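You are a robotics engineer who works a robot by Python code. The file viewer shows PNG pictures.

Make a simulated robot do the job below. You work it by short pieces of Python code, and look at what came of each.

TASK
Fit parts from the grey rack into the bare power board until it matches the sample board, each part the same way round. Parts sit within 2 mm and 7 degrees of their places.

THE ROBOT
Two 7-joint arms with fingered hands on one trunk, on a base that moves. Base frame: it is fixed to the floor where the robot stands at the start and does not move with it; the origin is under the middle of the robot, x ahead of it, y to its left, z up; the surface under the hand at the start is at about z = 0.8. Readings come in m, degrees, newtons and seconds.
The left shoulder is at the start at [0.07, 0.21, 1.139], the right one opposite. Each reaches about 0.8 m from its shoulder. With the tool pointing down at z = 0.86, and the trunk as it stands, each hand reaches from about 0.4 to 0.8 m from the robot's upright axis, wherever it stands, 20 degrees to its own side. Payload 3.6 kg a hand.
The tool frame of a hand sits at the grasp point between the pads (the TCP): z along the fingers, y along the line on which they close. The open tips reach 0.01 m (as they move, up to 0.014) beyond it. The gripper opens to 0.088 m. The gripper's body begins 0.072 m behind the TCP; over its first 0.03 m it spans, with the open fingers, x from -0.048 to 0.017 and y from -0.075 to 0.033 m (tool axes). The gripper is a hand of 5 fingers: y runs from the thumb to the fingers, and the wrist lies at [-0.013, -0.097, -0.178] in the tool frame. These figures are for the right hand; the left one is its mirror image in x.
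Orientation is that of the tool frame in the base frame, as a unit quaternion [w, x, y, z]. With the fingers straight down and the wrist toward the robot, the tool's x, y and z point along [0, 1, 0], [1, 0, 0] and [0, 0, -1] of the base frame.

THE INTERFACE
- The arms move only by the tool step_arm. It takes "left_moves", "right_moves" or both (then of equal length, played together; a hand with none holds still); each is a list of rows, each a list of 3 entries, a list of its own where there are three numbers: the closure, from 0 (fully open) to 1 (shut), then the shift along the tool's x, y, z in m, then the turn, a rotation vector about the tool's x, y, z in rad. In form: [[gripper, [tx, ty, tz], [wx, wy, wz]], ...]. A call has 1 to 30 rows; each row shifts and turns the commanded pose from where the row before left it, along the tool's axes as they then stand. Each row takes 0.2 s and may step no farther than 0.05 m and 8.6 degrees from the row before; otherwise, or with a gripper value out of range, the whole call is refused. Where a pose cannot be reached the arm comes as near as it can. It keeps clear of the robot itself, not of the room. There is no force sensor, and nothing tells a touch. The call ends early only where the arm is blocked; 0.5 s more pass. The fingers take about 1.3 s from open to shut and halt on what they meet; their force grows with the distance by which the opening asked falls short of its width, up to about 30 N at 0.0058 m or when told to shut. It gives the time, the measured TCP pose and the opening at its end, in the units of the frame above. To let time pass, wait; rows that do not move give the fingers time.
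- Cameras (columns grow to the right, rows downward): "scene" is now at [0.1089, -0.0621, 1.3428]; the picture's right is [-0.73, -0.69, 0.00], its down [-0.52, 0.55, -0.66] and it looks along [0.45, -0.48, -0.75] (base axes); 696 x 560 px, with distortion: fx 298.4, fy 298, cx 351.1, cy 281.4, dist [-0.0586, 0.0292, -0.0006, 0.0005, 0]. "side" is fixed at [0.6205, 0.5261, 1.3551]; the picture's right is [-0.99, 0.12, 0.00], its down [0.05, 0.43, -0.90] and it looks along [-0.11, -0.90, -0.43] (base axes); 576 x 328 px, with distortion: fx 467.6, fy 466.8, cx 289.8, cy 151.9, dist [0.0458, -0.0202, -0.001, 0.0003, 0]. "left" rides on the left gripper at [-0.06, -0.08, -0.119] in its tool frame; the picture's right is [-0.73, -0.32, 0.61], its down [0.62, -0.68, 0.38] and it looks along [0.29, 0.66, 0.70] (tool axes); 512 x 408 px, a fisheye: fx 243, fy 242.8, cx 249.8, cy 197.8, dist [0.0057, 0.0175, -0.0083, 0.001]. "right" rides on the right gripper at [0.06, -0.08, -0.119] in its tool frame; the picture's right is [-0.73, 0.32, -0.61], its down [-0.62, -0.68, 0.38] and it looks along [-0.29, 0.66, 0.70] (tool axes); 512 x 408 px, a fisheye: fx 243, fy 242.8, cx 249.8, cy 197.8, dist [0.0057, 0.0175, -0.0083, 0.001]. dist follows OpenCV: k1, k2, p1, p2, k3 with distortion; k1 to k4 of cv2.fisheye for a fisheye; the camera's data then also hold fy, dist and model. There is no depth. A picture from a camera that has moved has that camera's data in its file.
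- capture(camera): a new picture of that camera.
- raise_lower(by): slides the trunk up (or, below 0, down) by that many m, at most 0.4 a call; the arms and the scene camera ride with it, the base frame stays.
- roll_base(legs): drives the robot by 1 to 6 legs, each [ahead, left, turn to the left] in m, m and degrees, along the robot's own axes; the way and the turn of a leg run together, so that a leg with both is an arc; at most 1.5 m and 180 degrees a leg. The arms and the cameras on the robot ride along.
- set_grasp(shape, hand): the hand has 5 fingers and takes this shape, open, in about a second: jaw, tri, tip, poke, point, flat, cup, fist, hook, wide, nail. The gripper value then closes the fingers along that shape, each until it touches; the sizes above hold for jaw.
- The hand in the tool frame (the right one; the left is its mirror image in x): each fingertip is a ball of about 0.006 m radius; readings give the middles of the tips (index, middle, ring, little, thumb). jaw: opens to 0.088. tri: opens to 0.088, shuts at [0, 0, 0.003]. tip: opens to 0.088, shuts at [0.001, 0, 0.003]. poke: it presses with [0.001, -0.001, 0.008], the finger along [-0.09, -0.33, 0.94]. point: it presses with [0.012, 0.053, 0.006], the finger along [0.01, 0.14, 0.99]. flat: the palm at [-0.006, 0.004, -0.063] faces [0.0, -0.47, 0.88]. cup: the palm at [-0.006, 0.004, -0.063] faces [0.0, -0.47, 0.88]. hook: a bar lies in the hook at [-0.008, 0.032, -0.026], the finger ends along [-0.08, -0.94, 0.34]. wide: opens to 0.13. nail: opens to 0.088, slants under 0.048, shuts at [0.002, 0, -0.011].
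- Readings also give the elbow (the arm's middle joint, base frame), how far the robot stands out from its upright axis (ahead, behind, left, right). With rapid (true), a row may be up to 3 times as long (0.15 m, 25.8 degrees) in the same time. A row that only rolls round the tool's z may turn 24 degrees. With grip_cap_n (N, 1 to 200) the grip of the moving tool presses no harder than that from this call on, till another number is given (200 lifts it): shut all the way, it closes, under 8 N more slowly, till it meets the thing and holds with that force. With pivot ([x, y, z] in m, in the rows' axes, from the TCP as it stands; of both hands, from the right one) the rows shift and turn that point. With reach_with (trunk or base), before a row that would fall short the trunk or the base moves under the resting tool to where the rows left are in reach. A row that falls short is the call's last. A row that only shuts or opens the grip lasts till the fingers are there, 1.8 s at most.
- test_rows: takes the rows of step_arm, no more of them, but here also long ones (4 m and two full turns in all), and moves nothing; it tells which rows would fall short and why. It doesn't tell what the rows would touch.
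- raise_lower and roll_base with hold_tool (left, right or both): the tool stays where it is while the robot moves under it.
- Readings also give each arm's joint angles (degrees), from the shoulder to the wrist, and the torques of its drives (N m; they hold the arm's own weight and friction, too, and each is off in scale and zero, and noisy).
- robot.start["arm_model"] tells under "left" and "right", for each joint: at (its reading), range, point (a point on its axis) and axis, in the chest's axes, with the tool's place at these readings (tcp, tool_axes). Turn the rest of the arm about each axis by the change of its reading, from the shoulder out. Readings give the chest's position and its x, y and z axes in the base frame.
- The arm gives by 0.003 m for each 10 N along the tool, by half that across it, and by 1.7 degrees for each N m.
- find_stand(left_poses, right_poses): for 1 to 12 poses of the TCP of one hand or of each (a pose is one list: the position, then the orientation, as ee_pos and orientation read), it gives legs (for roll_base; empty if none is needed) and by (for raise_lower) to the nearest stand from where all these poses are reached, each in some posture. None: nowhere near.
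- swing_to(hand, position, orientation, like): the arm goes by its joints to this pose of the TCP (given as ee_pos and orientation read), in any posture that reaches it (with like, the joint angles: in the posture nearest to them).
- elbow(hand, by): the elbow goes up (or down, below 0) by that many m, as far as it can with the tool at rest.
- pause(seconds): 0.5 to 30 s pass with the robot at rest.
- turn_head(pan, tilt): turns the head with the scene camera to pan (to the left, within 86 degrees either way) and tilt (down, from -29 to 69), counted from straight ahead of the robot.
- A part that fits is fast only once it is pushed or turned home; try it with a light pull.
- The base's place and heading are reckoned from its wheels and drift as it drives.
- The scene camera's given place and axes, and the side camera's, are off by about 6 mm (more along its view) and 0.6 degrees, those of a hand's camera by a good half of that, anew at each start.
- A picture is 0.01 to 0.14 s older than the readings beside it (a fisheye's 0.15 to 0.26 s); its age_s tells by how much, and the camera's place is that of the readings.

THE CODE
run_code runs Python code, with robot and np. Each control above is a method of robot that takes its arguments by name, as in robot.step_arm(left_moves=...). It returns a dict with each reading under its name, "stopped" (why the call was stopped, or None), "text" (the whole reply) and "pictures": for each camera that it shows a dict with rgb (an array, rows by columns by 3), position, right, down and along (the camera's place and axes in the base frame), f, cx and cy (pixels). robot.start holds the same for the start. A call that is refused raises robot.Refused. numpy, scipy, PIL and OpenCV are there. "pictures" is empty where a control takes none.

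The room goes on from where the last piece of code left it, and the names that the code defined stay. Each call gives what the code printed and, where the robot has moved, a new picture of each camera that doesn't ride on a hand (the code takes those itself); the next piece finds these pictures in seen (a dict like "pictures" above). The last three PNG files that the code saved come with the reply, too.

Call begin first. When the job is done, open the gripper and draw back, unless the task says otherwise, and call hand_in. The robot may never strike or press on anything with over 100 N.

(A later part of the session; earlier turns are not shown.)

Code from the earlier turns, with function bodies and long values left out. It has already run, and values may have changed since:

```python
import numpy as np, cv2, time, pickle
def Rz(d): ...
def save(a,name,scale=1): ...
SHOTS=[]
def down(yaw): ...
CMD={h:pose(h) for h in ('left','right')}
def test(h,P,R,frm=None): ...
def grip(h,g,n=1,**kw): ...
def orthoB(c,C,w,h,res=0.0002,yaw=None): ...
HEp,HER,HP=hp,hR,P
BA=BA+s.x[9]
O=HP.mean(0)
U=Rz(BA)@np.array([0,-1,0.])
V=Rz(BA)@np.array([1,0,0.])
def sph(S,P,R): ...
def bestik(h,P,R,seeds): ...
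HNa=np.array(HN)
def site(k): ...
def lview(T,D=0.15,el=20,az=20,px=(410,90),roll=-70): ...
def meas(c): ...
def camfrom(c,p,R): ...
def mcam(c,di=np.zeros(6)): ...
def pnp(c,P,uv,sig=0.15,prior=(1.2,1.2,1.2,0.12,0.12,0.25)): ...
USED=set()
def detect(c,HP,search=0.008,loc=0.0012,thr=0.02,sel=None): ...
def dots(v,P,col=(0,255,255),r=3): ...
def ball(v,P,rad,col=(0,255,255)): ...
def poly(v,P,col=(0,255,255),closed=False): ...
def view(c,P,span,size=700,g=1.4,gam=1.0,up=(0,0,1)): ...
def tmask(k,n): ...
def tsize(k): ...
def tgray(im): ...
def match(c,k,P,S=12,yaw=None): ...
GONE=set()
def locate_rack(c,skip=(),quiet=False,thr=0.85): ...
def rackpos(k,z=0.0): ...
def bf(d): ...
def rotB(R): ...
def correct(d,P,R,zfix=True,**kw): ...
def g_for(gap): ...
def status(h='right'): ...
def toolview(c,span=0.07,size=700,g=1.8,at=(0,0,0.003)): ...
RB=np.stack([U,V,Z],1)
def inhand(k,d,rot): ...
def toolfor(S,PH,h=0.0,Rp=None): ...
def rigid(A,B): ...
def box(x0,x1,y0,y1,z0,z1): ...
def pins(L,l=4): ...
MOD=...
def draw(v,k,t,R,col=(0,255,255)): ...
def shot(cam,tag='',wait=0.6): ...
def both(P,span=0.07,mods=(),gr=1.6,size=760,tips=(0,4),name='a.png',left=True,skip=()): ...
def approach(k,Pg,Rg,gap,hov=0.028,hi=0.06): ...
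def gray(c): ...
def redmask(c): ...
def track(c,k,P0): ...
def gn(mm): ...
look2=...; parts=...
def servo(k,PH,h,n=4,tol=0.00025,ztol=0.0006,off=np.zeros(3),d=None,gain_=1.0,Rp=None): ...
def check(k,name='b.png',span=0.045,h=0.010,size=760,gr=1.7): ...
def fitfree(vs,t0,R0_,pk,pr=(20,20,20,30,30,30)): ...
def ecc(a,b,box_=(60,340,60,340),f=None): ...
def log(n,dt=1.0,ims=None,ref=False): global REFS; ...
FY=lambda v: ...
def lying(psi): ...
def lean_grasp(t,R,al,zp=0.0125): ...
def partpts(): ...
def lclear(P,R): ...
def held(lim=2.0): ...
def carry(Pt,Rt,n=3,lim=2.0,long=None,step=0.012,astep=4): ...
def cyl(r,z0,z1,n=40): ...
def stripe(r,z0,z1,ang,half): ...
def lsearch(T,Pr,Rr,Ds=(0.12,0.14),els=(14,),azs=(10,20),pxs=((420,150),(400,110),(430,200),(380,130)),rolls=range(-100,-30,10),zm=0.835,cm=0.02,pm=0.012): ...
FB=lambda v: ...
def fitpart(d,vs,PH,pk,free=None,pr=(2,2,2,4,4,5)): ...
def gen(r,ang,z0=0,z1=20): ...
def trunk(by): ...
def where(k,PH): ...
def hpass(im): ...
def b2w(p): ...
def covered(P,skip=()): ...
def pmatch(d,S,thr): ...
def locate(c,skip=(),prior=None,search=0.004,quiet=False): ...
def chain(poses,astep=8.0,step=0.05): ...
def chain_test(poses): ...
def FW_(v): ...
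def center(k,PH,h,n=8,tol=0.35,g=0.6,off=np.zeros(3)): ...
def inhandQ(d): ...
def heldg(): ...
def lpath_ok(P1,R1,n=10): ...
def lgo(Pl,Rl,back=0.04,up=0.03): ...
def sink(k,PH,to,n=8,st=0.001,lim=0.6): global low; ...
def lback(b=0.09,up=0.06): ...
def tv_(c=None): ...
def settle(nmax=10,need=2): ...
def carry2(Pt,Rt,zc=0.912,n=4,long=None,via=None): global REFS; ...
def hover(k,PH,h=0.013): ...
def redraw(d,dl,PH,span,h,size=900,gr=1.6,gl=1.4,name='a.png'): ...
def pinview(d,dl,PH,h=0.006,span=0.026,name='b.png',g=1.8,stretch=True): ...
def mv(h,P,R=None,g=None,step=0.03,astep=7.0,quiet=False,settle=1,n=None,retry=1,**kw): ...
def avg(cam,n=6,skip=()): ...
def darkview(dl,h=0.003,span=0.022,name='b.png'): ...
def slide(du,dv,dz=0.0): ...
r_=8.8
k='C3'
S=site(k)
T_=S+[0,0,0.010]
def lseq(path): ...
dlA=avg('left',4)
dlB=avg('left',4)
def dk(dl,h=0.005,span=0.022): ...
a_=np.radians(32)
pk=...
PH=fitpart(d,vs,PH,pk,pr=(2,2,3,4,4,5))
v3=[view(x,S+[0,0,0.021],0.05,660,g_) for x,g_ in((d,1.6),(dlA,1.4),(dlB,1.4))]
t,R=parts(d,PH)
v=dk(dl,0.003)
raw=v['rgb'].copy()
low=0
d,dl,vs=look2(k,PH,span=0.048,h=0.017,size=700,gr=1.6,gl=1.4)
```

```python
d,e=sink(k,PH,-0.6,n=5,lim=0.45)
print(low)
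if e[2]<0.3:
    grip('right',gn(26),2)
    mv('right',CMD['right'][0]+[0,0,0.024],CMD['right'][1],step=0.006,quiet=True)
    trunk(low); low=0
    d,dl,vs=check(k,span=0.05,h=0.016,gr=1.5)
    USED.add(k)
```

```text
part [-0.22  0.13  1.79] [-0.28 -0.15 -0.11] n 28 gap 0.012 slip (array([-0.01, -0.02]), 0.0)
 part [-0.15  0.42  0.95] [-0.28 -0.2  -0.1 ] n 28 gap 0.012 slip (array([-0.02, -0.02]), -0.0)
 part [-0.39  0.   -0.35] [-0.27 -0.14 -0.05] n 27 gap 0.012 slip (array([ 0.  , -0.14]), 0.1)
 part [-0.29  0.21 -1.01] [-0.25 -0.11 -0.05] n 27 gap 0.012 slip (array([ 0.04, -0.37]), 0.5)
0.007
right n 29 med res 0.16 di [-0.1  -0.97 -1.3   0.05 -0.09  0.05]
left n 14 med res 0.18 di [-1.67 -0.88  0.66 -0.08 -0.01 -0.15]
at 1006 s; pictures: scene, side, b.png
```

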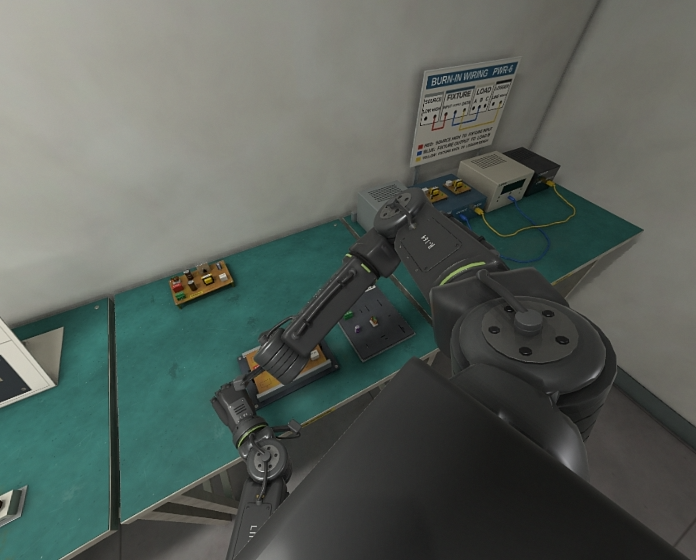

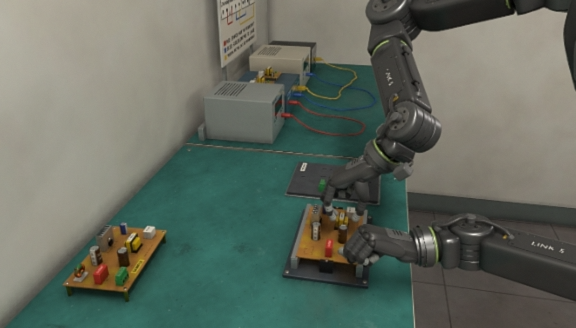

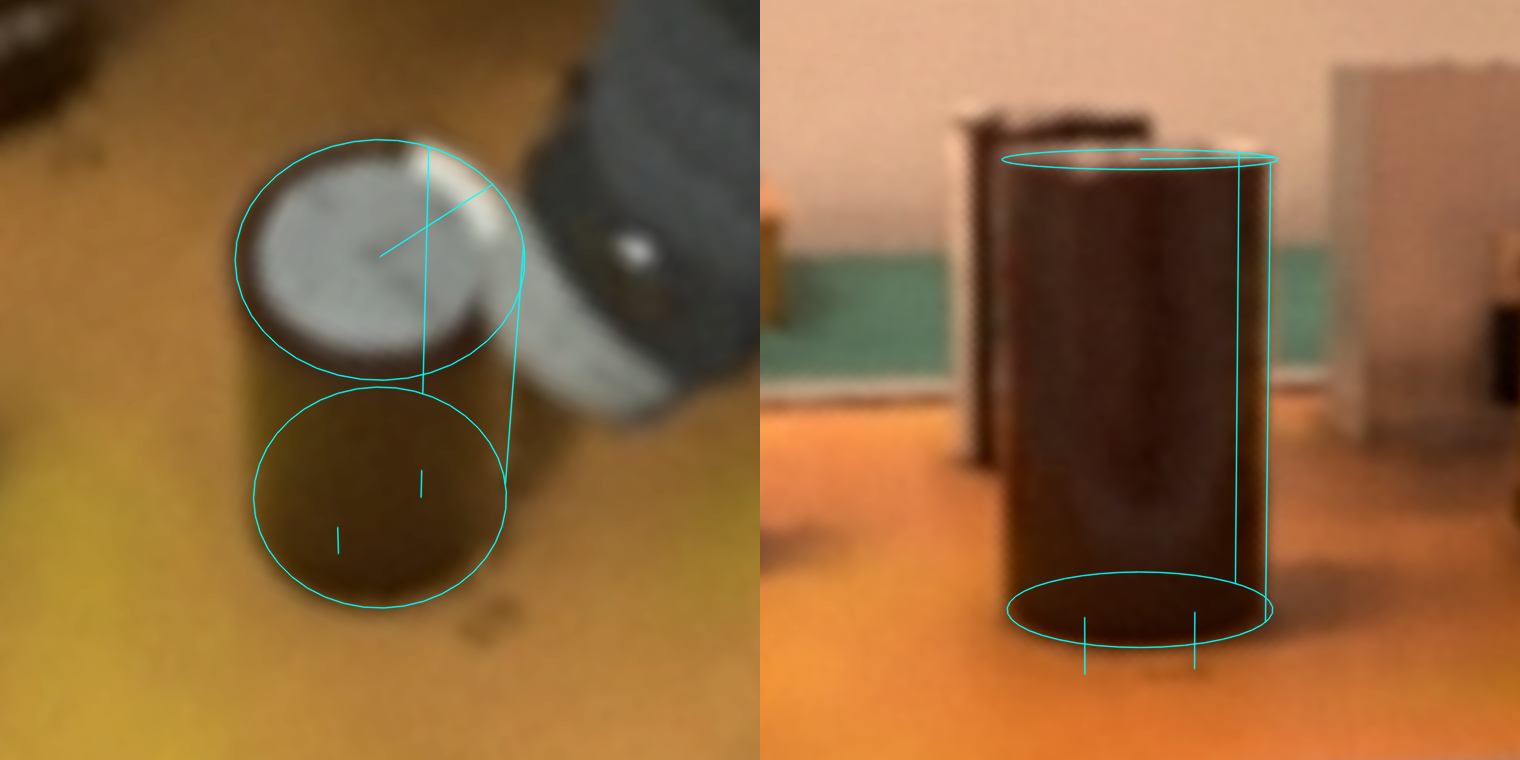

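```python
print(USED, GONE); status()
mv('right',CMD['right'][0]+[0,0,0.04],CMD['right'][1],quiet=True)
Pl,Rl=CMD['left']; P_=Pl-U*0.06+[0,0,0.015]; m=lpath_ok(P_,Rl); assert m[0]>0.015 and m[1]>0.01; mv('left',P_,Rl)
Rq=down(BA+90)
chain_test([(rackpos('L1',0.11),Rq),(rackpos('L1',0.07)-Rq@np.array([0.06,-0.08,0]),Rq),(rackpos('L1',0.02),Rq)])
mv('right',rackpos('L1',0.11),Rq)
VL=[]
for off,h in [((0.06,-0.08),0.052),((0.06,0.0),0.05),((-0.01,-0.08),0.05),((0,0),0.05)]:
    P=rackpos('L1',h)-Rq@np.array([off[0],off[1],0]); print(P,bf(P-O))
    mv('right',P,Rq,quiet=True)
    VL.append(locate_rack(shot('right','L1')))
ims=[view(d,rackpos('L1',0.012),0.042,480,1.6)['rgb'] for d in VL]
o=[]
for d in VL:
    im=np.ascontiguousarray(np.clip(orthoB(d,rackpos('L1',0.003),0.036,0.036,res=0.000075)*1.5,0,255).astype(np.uint8))
    for x in np.arange(-15,16,5):
        p=int(round(240+x/0.075)); cv2.line(im,(p,0),(p,12),(255,0,0),1); cv2.line(im,(0,p),(12,p),(255,0,0),1)
    cv2.drawMarker(im,(240,240),(255,0,0),cv2.MARKER_CROSS,14,1); o.append(im)
save(np.vstack([np.hstack(ims),np.hstack(o)]),'a.png')
```

```text
{'C2', 'C4', 'C3', 'C1', 'K1', 'Q1', 'T1'} {'B', 'C4', 'C1', 'A', 'K1', 'Q1', 'T1'}
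gap 0.0229 tips [[7.5, 19.6, 3.9], [-8.0, 19.6, 2.9], [0.2, -20.1, 3.0]]
min clear hand/parts/z [0.049 0.026 0.845]
left cmd [ 0.4825 -0.0011  0.8754] read-cmd mm [-2.7 -0.2  1.2] deg [-0.15  0.09 -0.14] gap 0.0805 q [ -3   6 -44  92 -83 -39  76]
6 every row is in reach
right cmd [ 0.3645 -0.4359  0.9203] read-cmd mm [-1.5 -0.8 -0.3] deg [ 0.17 -0.38  0.16] gap 0.0229 q [  93   87 -130   90  138  -49 -100]
[ 0.4464 -0.3785  0.8623] [169.92  55.54  30.77]
rack ['P', 'J1'] [0.09 0.81] di [ 0.3  -1.78 -0.39 -0.    0.   -0.09]
[ 0.4215 -0.4546  0.8603] [249.92  55.54  28.77]
rack ['P', 'J1'] [0.12 0.75] di [-0.32 -1.56 -0.26 -0.    0.   -0.02]
[ 0.3798 -0.3568  0.8603] [169.92 -14.46  28.77]
rack ['P', 'J1'] [0.21 0.3 ] di [-0.79  0.02 -0.47  0.    0.01 -0.22]
[ 0.3645 -0.4359  0.8603] [249.92  -4.46  28.77]
rack ['KIT'] [0.02] di [-0.33 -0.27 -0.29  0.    0.   -0.04]
at 1019 s; pictures: scene, side, a.png
```

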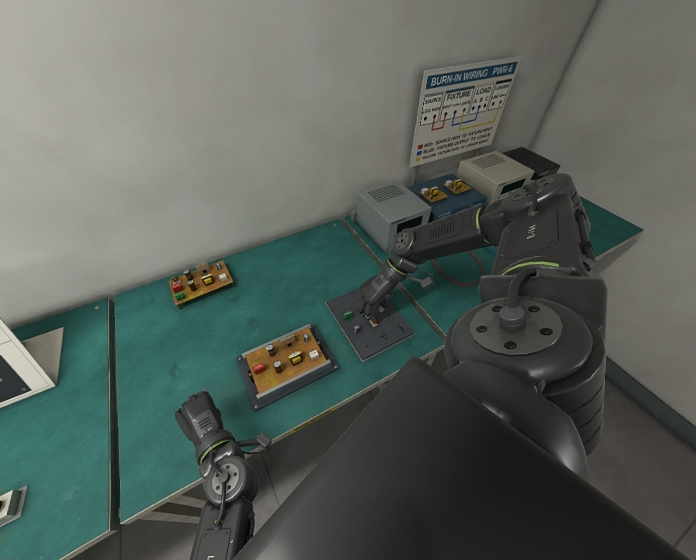

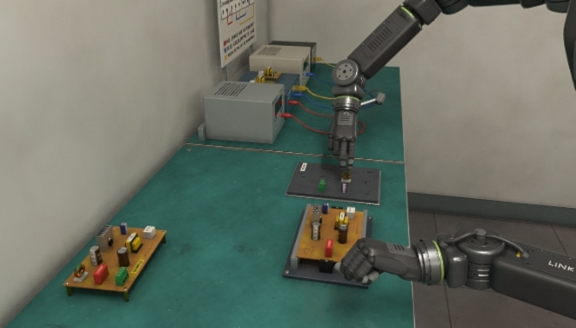

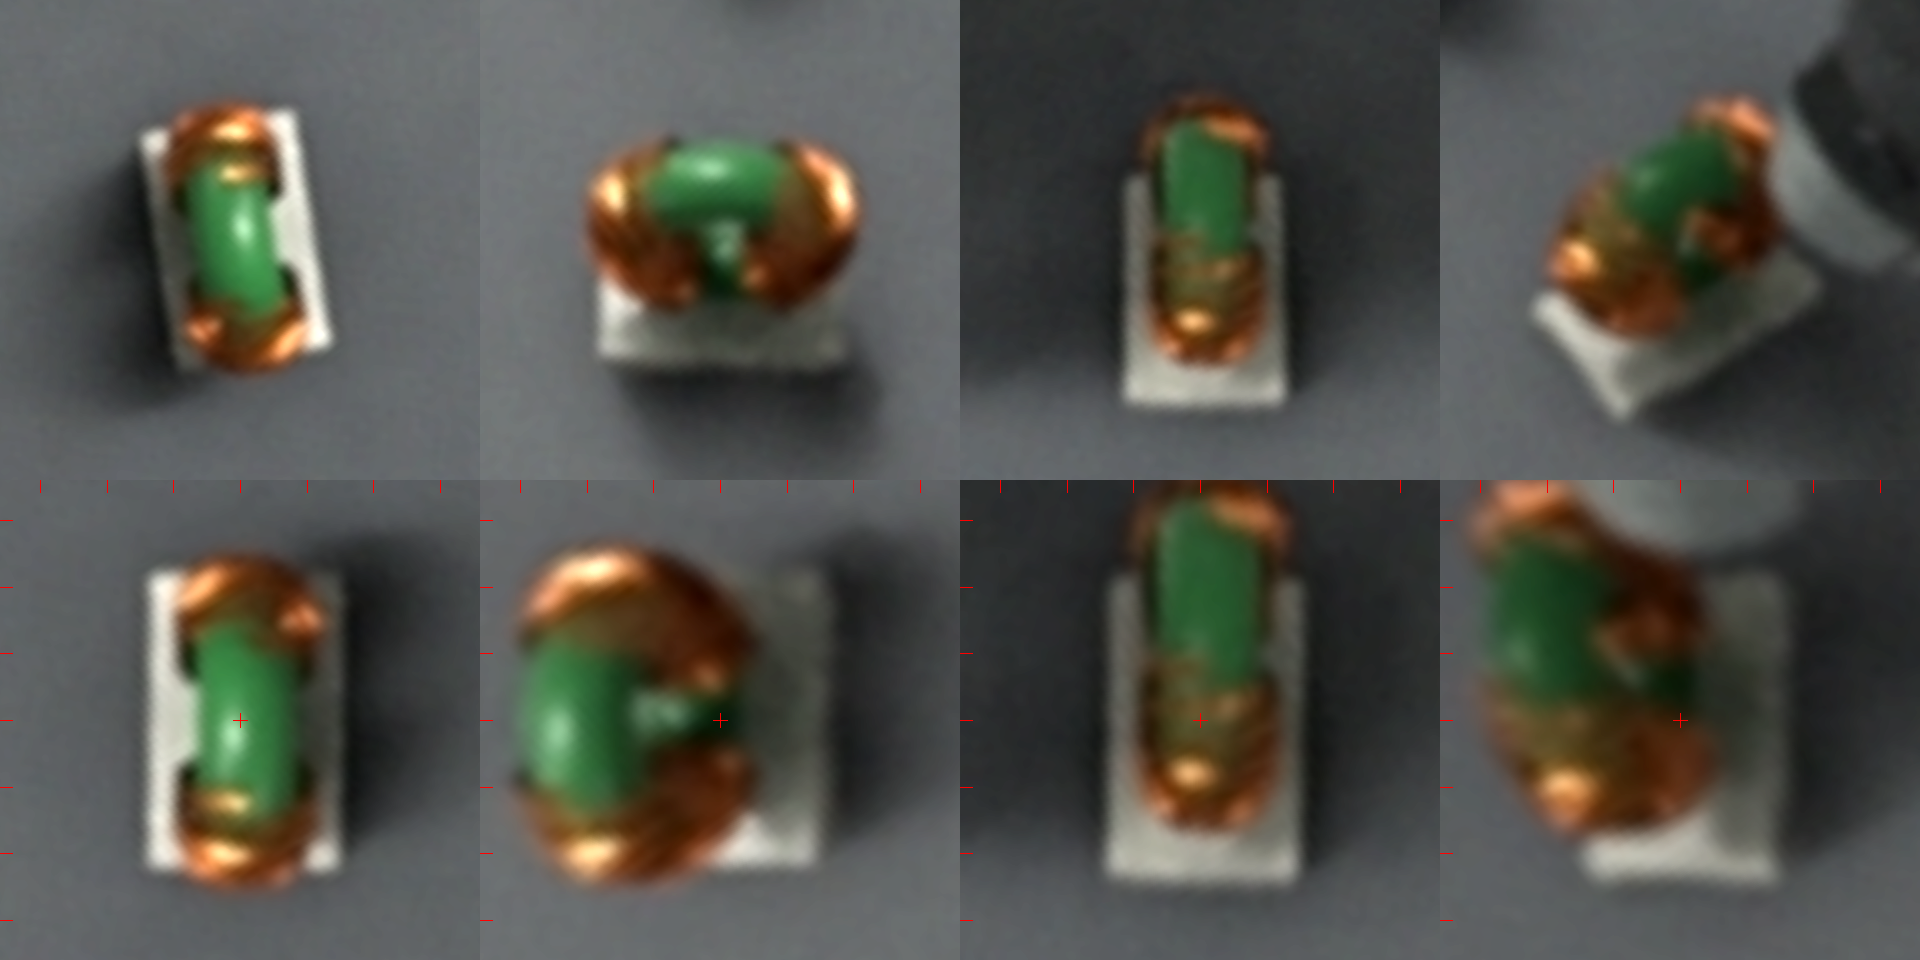

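```python
P=rackpos('L1',0.05)-Rq@np.array([0.06,0.08,0]); print(P,bf(P-O)); test('right',P,Rq)
mv('right',P,Rq,quiet=True); mv('right',P-[0,0,0.02],Rq,quiet=True)
VL.append(locate_rack(shot('right','L1')))
mv('right',P+[0,0,0.005],Rq,quiet=True)
def torus(Rm,r,zc,angs,n=24):
    L=[]; b=np.linspace(0,2*np.pi,n+1)
    for a in np.radians(angs):
        rr=Rm+r*np.cos(b); L.append(np.c_[rr*np.cos(a),r*np.sin(b),zc+rr*np.sin(a)]*1e-3)
    return L
def modL(zc=15.5,Rm=7.5,r=3.5,rw=4.8,b0=0,b1=3):
    return box(-11,11,-7,7,b0,b1)+torus(Rm,r,zc,[90])+torus(Rm,rw,zc,[-50,0,50,130,180,230])+pins([(x,y) for x in(-5,5) for y in(-4.5,4.5)])
MOD['L1']=modL()
ims=[];o=[]
for d in (VL[1],VL[2],VL[3],VL[4]):
    v=view(d,rackpos('L1',0.012),0.042,490,1.6); ims.append(v['rgb'].copy()); draw(v,'L1',rackpos('L1')+U*0.0002,Rz(90)@RB); o.append(v['rgb'])
save(np.vstack([np.hstack(ims),np.hstack(o)]),'a.png')
```

```text
[ 0.3966 -0.5306  0.8603] [329.92  55.54  28.77]
rack ['P'] [0.04] di [-0.28 -0.4  -0.77 -0.01 -0.    0.04]
at 1023 s; pictures: scene, side, a.png
```

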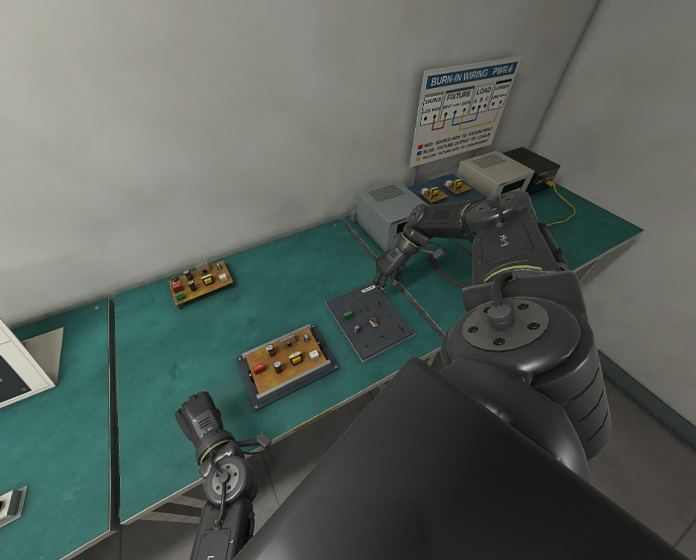

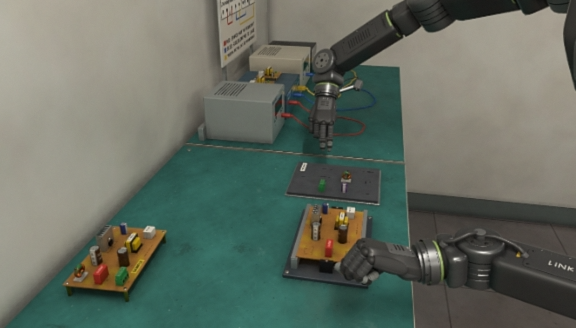

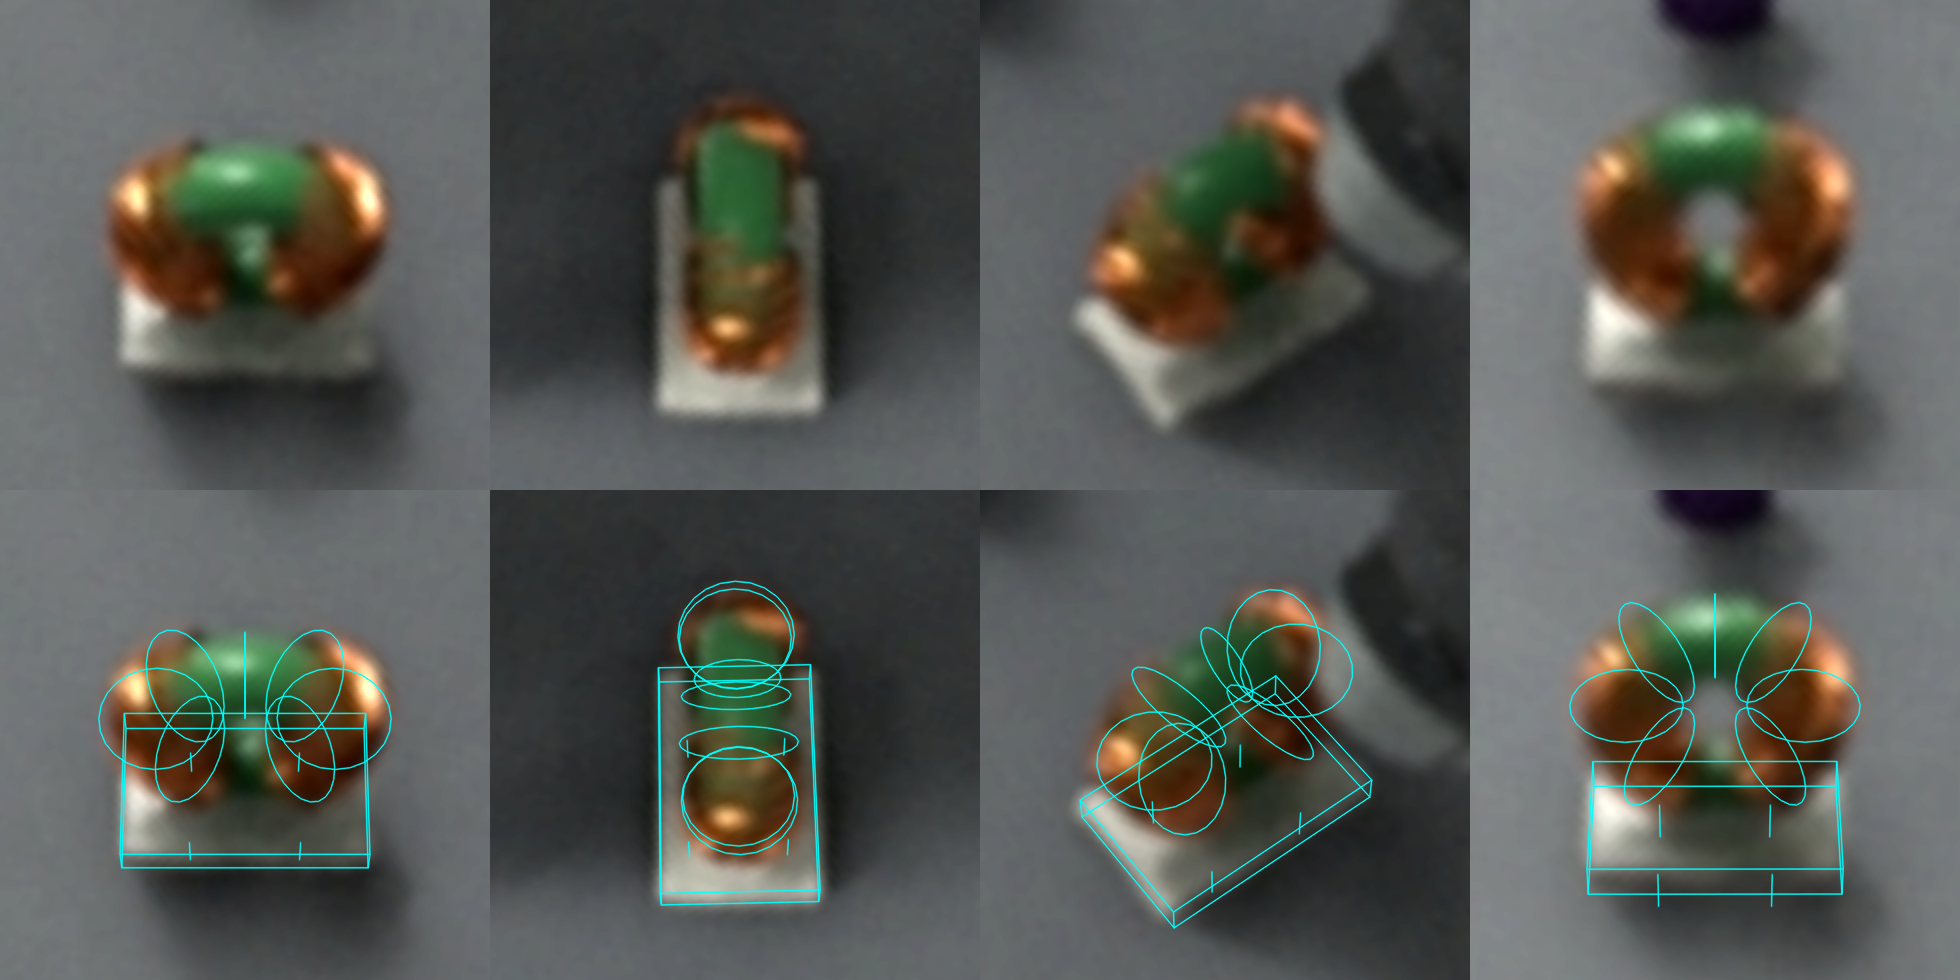

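```python
MOD['L1']=modL(zc=14.5,Rm=7.3,r=3.5,rw=4.6,b0=0,b1=2.5)
k='L1'; src='L1'; Rg=down(BA+90)
Pg=rackpos(src,0.0187)+U*0.0002
mv('right',rackpos(src,0.06),Rg,quiet=True)
d=approach(src,Pg,Rg,0.022,hov=0.026,hi=0.04)
for i in range(2):
    if np.abs(bf(d['P']-Pg)[:2]).max()>0.6:
        correct(d,Pg,Rg,step=0.002); d=locate_rack(shot('right',k)); print('left over',bf(d['P']-Pg),rotB(d['R']@Rg.T))
PH=inhand(src,d,90); t,R=parts(d,PH); dG=d
v=view(d,rackpos(src,0.012),0.055,800,1.8); raw=v['rgb'].copy(); draw(v,k,t,R); save(np.hstack([raw,v['rgb']]),'b.png'); status()
```

```text
right cmd [ 0.3644 -0.4361  0.869 ] read-cmd mm [-1.  -0.6  0.3] deg [ 0.04 -0.47  0.16] gap 0.0224 q [  52   82  -94   83  140  -46 -106]
rack ['KIT'] [0.03] di [-0.47 -0.54 -0.41  0.    0.   -0.07]
  correct by [ -1.85   0.09 -20.08] [-0.25 -0.14 -0.03]
  correct by [-0.01 -0.31 -6.09] [ 0.2   0.15 -0.02]
rack ['KIT'] [0.05] di [-0.51 -1.2  -0.38  0.    0.   -0.12]
left over [-0.15 -0.63 -0.97] [-0.13 -0.11 -0.03]
  correct by [0.15 0.63 0.97] [0.13 0.11 0.03]
rack ['KIT'] [0.04] di [-0.49 -0.76 -0.45  0.    0.   -0.08]
left over [0.34 0.2  0.17] [ 0.06  0.25 -0.02]
gap 0.0224 tips [[8.2, 18.4, 3.6], [-7.8, 18.7, 3.6], [-0.5, -18.9, 3.0]]
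at 1032 s; pictures: scene, side, b.png
```

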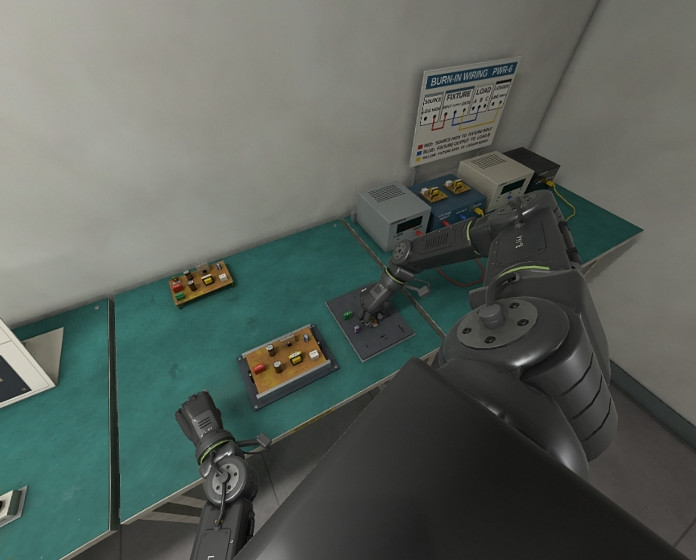

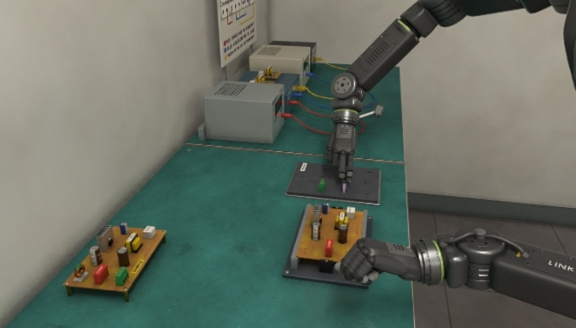

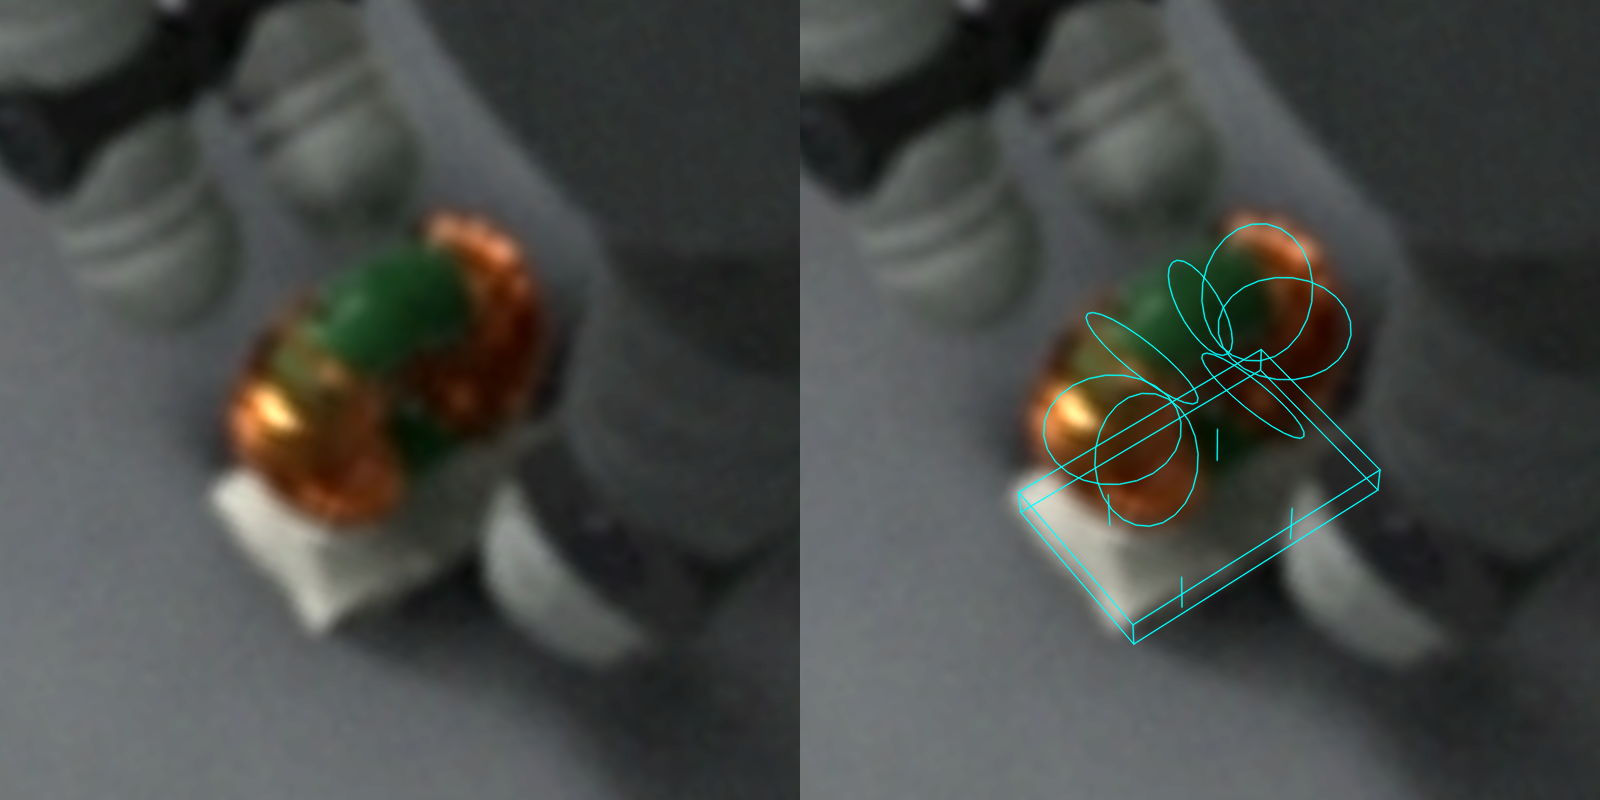

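```python
Pg=Pg-U*0.0007-V*0.0002
correct(d,Pg,Rg,step=0.002); d=locate_rack(shot('right',k)); print('left over',bf(d['P']-Pg),rotB(d['R']@Rg.T))
t0=rackpos(src)-U*0.0007-V*0.0003
PH=(d['R'].T@(t0-d['P']), d['R'].T@Rz(90)@RB); print(PH[0]*1000)
FO=lambda v: np.clip(v[...,0].astype(np.float32)-v[...,2],0,None)+np.clip(v[...,1].astype(np.float32)-v[...,2],0,None)
TRK=(0,0,0.005); FEAT=FO
REFS=d; ims=[tv_(d)]
grip('right',gn(15),2); grip('right',gn(8.4),2)
print(settle(8)); ims.append(tv_()); REFS=SHOTS[-1]
mv('right',CMD['right'][0]+[0,0,0.0028],CMD['right'][1],step=0.001,quiet=True)
print(settle(8,3)); ims.append(tv_())
ims.append(np.dstack([ims[1].mean(2),ims[2].mean(2),ims[2].mean(2)]).astype(np.uint8))
save(np.hstack(ims),'a.png')
```

```text
correct by [-1.04 -0.4  -0.17] [-0.06 -0.25  0.02]
rack ['KIT'] [0.04] di [-0.66 -0.76 -0.64  0.    0.01 -0.09]
left over [-0.2  -0.39  0.34] [ 0.12 -0.28 -0.03]
[-0.2485  0.0962 19.0381]
1036.8 0.0092 [[7.2, 9.6, 2.7], [-8.4, 10.5, 3.0], [0.4, -8.5, 2.6]] (array([-1.08, -1.19]), -7.8)
1037.8 0.0089 [[8.0, 8.5, 3.0], [-6.6, 10.3, 3.1], [-0.1, -8.4, 1.3]] (array([-1.46, -1.6 ]), -5.7)
1038.8 0.0099 [[8.1, 9.3, 2.8], [-6.6, 10.3, 3.1], [-0.5, -9.6, 2.0]] (array([-1.13, -1.04]), -5.4)
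1039.8 0.0088 [[8.1, 9.3, 2.8], [-7.7, 10.0, 2.8], [0.6, -10.0, 2.2]] (array([-1.34, -1.31]), -5.5)
1040.8 0.0091 [[6.8, 10.2, 3.1], [-7.7, 9.6, 2.7], [-0.7, -9.2, 2.3]] (array([-1.49, -1.5 ]), -4.5)
1041.8 0.0079 [[6.9, 10.1, 4.1], [-6.9, 11.0, 2.3], [-0.1, -9.5, 3.7]] (array([-1.25, -0.79]), -8.5)
1042.8 0.0078 [[7.7, 11.0, 2.4], [-7.2, 11.2, 3.8], [-0.4, -10.8, 3.1]] (array([-1.08, -0.76]), -8.9)
1043.8 0.0077 [[8.2, 10.1, 2.9], [-7.2, 11.2, 3.8], [-0.4, -10.8, 3.1]] (array([-0.99, -0.8 ]), -8.4)
False
1045.7 0.0076 [[8.2, 10.1, 2.9], [-7.2, 11.2, 3.8], [-0.4, -10.8, 3.1]] (array([0.02, 0.21]), 0.3)
1046.7 0.0076 [[8.2, 10.1, 2.9], [-7.2, 11.2, 3.8], [-0.4, -10.8, 3.1]] (array([0.04, 0.23]), 0.4)
1047.7 0.0076 [[8.2, 10.1, 2.9], [-7.2, 11.2, 3.8], [-0.4, -10.8, 3.1]] (array([0.02, 0.24]), 0.4)
1048.7 0.0076 [[8.2, 10.1, 2.9], [-7.2, 11.2, 3.8], [-0.4, -10.8, 3.1]] (array([0.05, 0.22]), 0.2)
True
at 1049 s; pictures: scene, side, a.png
```

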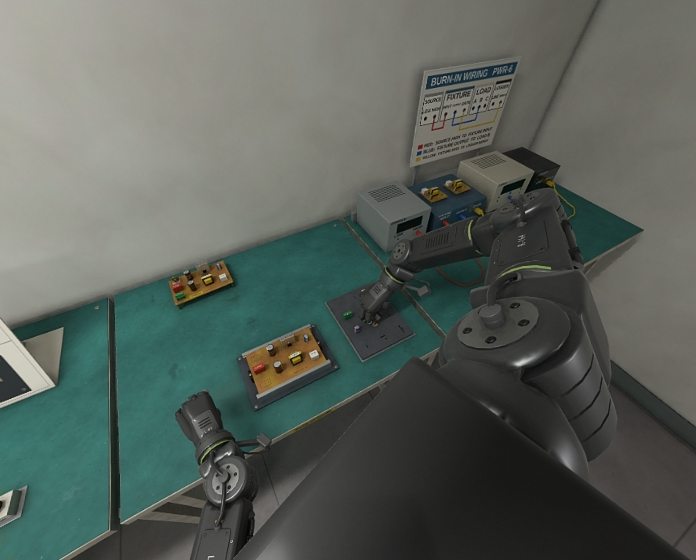

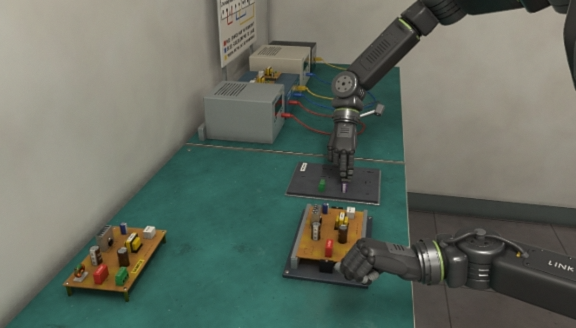

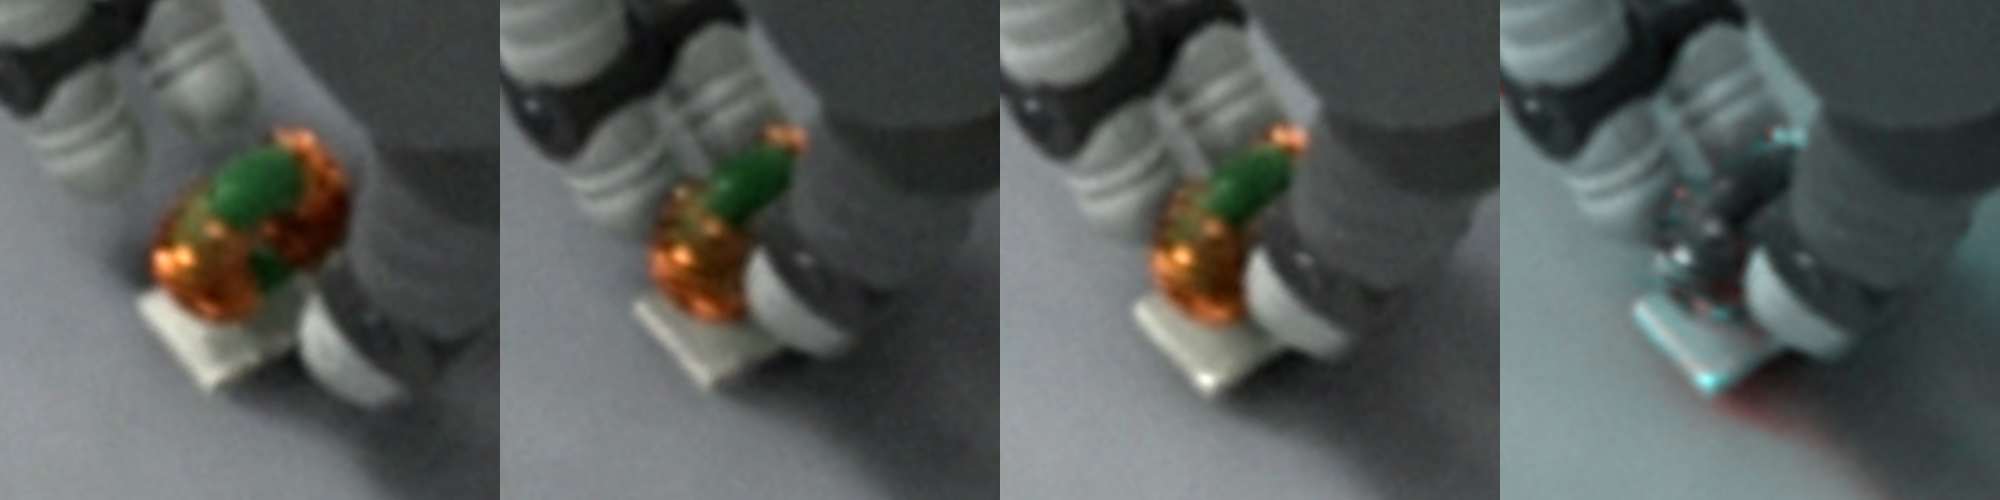

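```python
REFS=SHOTS[-1]; ims=[tv_()]
mv('right',CMD['right'][0]+[0,0,0.004],CMD['right'][1],step=0.001,quiet=True)
ok=settle(6); ims.append(tv_()); e=ecc(REFS,SHOTS[-1],f=FEAT)
if ok and np.abs(e[0]).max()<1.0:
    mv('right',CMD['right'][0]+[0,0,0.012],CMD['right'][1],step=0.003,quiet=True)
    settle(5); ims.append(tv_())
save(np.hstack(ims),'a.png')
GONE.add('L1')
S=site(k); Pt,Rt=toolfor(S,PH,0.012); print(Pt)
p0,r0=CMD['right']; Pu=p0.copy(); Pu[2]=0.905; Ph=Pt.copy(); Ph[2]=0.905
chain_test([(Pu,r0),((Pu+Ph)/2,down(BA+45)),(Ph,Rt),(Pt-[0,0,0.013],Rt)])
res=lsearch(S+[0,0,0.008],Pt,Rt,Ds=(0.13,0.15),els=(10,),azs=(0,10,20,45,55),pxs=((400,110),(380,80)),rolls=range(-80,-50,10),cm=0.02,pm=0.014,zm=0.83)
for r0_ in res[:40]: print(r0_)
```

```text
1050.9 0.0076 [[8.2, 10.1, 2.9], [-7.2, 11.2, 3.8], [-0.4, -10.8, 3.1]] (array([-0.13,  0.09]), -0.1)
1051.9 0.0076 [[8.2, 10.1, 2.9], [-7.2, 11.2, 3.8], [-0.4, -10.8, 3.1]] (array([-0.11,  0.09]), -0.1)
1052.9 0.0076 [[8.2, 10.1, 2.9], [-7.2, 11.2, 3.8], [-0.4, -10.8, 3.1]] (array([-0.11,  0.08]), -0.0)
1055.4 0.0076 [[8.2, 10.1, 2.9], [-7.2, 11.2, 3.8], [-0.4, -10.8, 3.1]] (array([-0.08,  0.11]), 0.0)
1056.4 0.0076 [[8.2, 10.1, 2.9], [-7.2, 11.2, 3.8], [-0.4, -10.8, 3.1]] (array([-0.07,  0.11]), 0.0)
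1057.4 0.0076 [[8.2, 10.1, 2.9], [-7.2, 11.2, 3.8], [-0.4, -10.8, 3.1]] (array([-0.08,  0.1 ]), 0.1)
[ 0.5013 -0.1503  0.8626]
6 every row is in reach
(0.13, 10, 45, (400, 110), -70, 0.022, 0.839, 0.05, array([ 29.,   7., -58.,  57.,  34.,  18., -27.]), 29)
(0.13, 10, 55, (400, 110), -80, 0.033, 0.839, 0.036, array([ 23.,   6., -54.,  63.,  72.,  19., -60.]), 29)
(0.13, 10, 55, (400, 110), -70, 0.022, 0.839, 0.036, array([ 22.,   6., -54.,  65.,  66.,  20., -64.]), 29)
(0.13, 10, 55, (380, 80), -70, 0.031, 0.84, 0.036, array([ 22.,   6., -53.,  67.,  96.,  18., -94.]), 29)
(0.13, 10, 45, (400, 110), -80, 0.032, 0.839, 0.05, array([ 30.,   6., -59.,  54.,  37.,  17., -19.]), 28)
(0.13, 10, 55, (380, 80), -60, 0.02, 0.84, 0.036, array([ 21.,   6., -53.,  69.,  87.,  19., -95.]), 28)
(0.13, 10, 45, (380, 80), -70, 0.031, 0.84, 0.05, array([ 26.,   4., -49.,  59.,  39.,   8., -38.]), 27)
(0.13, 10, 45, (380, 80), -60, 0.02, 0.84, 0.05, array([ 25.,   5., -51.,  62.,  41.,  11., -49.]), 27)
(0.15, 10, 55, (380, 80), -70, 0.041, 0.844, 0.053, array([ 21.,  10., -55.,  72., 102.,  20., -98.]), 33)
(0.15, 10, 45, (400, 110), -70, 0.032, 0.843, 0.066, array([ 26.,   9., -54.,  63.,  27.,  16., -22.]), 32)
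(0.15, 10, 45, (400, 110), -60, 0.022, 0.843, 0.066, array([ 25.,  10., -54.,  66.,  24.,  18., -29.]), 32)
(0.15, 10, 45, (400, 110), -80, 0.042, 0.843, 0.066, array([ 26.,   9., -54.,  60.,  29.,  14., -15.]), 31)
(0.15, 10, 55, (400, 110), -80, 0.042, 0.843, 0.053, array([ 18.,   8., -48.,  69.,  69.,  14., -61.]), 30)
(0.15, 10, 55, (400, 110), -70, 0.032, 0.843, 0.053, array([ 17.,   8., -48.,  71.,  60.,  15., -63.]), 30)
(0.15, 10, 55, (400, 110), -60, 0.022, 0.843, 0.053, array([ 17.,   8., -48.,  73.,  52.,  16., -65.]), 30)
(0.15, 10, 45, (380, 80), -70, 0.041, 0.844, 0.066, array([ 22.,   6., -45.,  65.,  18.,   5., -21.]), 29)
(0.15, 10, 45, (380, 80), -60, 0.031, 0.844, 0.066, array([ 21.,   7., -46.,  68.,  23.,   7., -35.]), 29)
(0.15, 10, 55, (380, 80), -60, 0.031, 0.844, 0.053, array([  16.,    7.,  -47.,   74.,   87.,   15., -100.]), 29)
(0.15, 10, 20, (380, 80), -60, 0.029, 0.844, 0.065, array([ 47.,  -0., -73.,  29.,  -1.,  39.,  14.]), 22)
(0.15, 10, 20, (400, 110), -60, 0.02, 0.843, 0.068, array([ 48.,  -5., -73.,  18.,   1.,  54.,  12.]), 15)
(0.15, 10, 20, (380, 80), -70, 0.039, 0.844, 0.062, array([ 49.,  -8., -72.,  12.,  -5.,  44.,  25.]), 10)
at 1057 s; pictures: scene, side, a.png
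```

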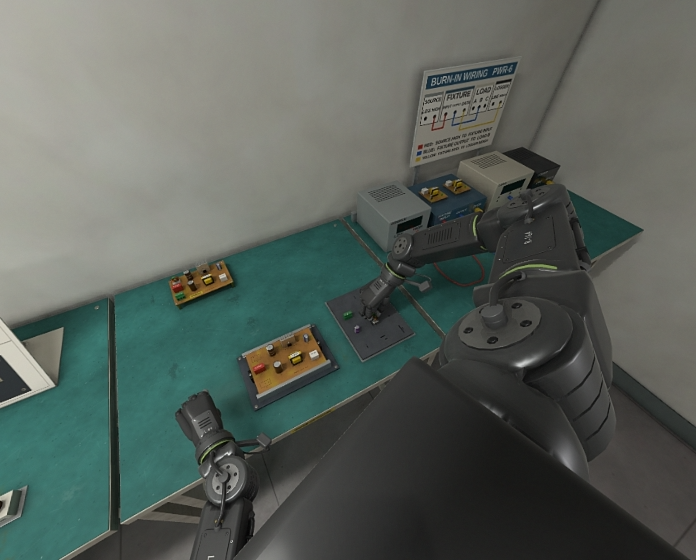

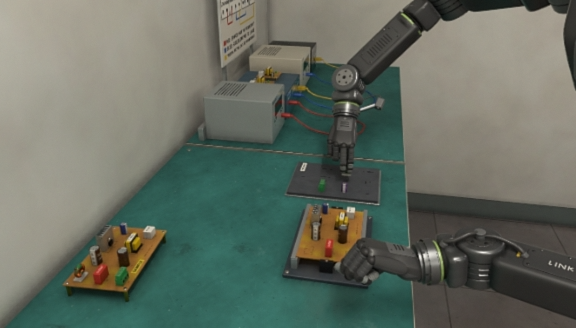

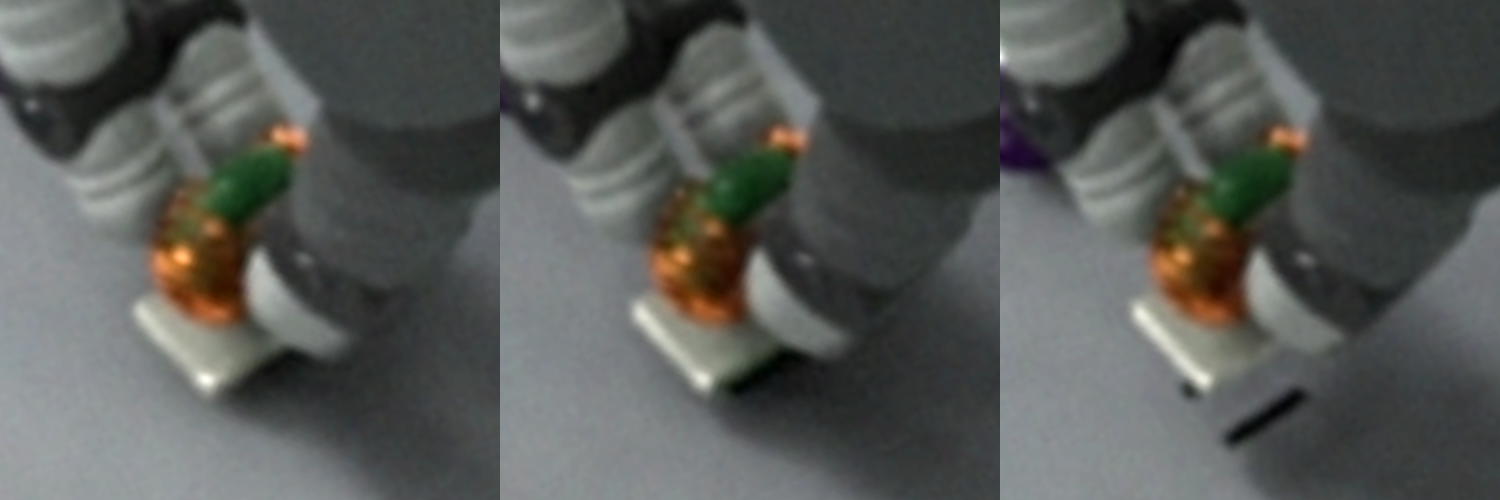

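```python
REFS=SHOTS[-1]
carry2(Pt,Rt,zc=0.905,n=5)
hover(k,PH,0.011); settle(4)
T_=S+[0,0,0.008]
lseq([lview(T_,0.18,14,60,(400,110),-75),lview(T_,0.16,12,40,(390,95),-70),lview(T_,0.15,10,20,(380,80),-60)])
dlA=avg('left',4)
lseq([lview(T_,0.15,12,35,(390,95),-70),lview(T_,0.13,10,52,(400,110),-78)])
dlB=avg('left',4); d=avg('right',3); status()
t,R=parts(d,PH); print(bf(t-S),rotB(R@RB.T))
vs=[view(d,S+[0,0,0.015],0.042,660,1.6),view(dlA,S+[0,0,0.015],0.042,660,1.3),view(dlB,S+[0,0,0.015],0.042,660,1.3)]
raw=np.hstack([v['rgb'] for v in vs])
for v in vs: draw(v,k,t,R); dots(v,HP[HNa==k],(0,0,255),3)
save(np.vstack([raw,np.hstack([v['rgb'] for v in vs])]),'a.png')
vs+=[dk(dlA,0.006,0.03),dk(dlB,0.006,0.03)]; save(np.hstack([v['rgb'] for v in vs[3:]]),'b.png')
```

```text
clear of left 0.068
  held? 0.0076 [[8.2, 10.1, 2.9], [-7.2, 11.2, 3.8], [-0.4, -10.8, 3.1]] (array([-0.06,  0.02]), -0.3)
  held? 0.0076 [[8.2, 10.1, 2.9], [-7.2, 11.2, 3.8], [-0.4, -10.8, 3.1]] (array([-0.1 , -0.03]), -1.1)
  held? 0.0076 [[8.2, 10.1, 2.9], [-7.2, 11.2, 3.8], [-0.4, -10.8, 3.1]] (array([0.08, 0.01]), 1.0)
  held? 0.0076 [[8.2, 10.1, 2.9], [-7.2, 11.2, 3.8], [-0.4, -10.8, 3.1]] (array([0.2 , 0.39]), 1.6)
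  held? 0.0076 [[8.2, 10.1, 2.9], [-7.2, 11.2, 3.8], [-0.4, -10.8, 3.1]] (array([0.51, 0.22]), 3.9)
  held? 0.0076 [[8.2, 10.1, 2.9], [-7.2, 11.2, 3.8], [-0.4, -10.8, 3.1]] (array([ 2.38, -0.99]), 16.0)
right n 32 med res 0.15 di [-0.25 -1.05 -1.71  0.05 -0.1   0.17]
right cmd [ 0.5023 -0.1488  0.864 ] read-cmd mm [-1.2 -0.8 -0.1] deg [ 0.15 -0.1   0.03] gap 0.0076 q [ 51  38 -87 102  18 -76  95]
1075.5 0.0076 [[8.2, 10.1, 2.9], [-7.2, 11.2, 3.8], [-0.4, -10.8, 3.1]] (array([-1.27, -2.74]), -32.1)
1076.5 0.0076 [[8.2, 10.1, 2.9], [-7.2, 11.2, 3.8], [-0.4, -10.8, 3.1]] (array([-1.08, -2.63]), -29.7)
1077.5 0.0076 [[8.2, 10.1, 2.9], [-7.2, 11.2, 3.8], [-0.4, -10.8, 3.1]] (array([-1.31, -2.78]), -31.9)
min clear hand/parts/z [0.03 0.08 0.86]
min clear hand/parts/z [0.034 0.073 0.851]
min clear hand/parts/z [0.027 0.065 0.844]
left n 1 med res 0.02 di [ 0.36 -0.07 -0.03  0.   -0.01  0.04]
min clear hand/parts/z [0.027 0.064 0.844]
min clear hand/parts/z [0.029 0.04  0.839]
left n 6 med res 0.34 di [-1.72  0.3   0.91 -0.    0.06  0.04]
right n 26 med res 0.1 di [-0.05 -0.79 -1.87  0.03 -0.08  0.26]
gap 0.0076 tips [[8.2, 10.1, 2.9], [-7.2, 11.2, 3.8], [-0.4, -10.8, 3.1]]
[ 0.08  0.34 11.6 ] [0.03 0.06 0.18]
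at 1091 s; pictures: scene, side, c.png, a.png, b.png
```

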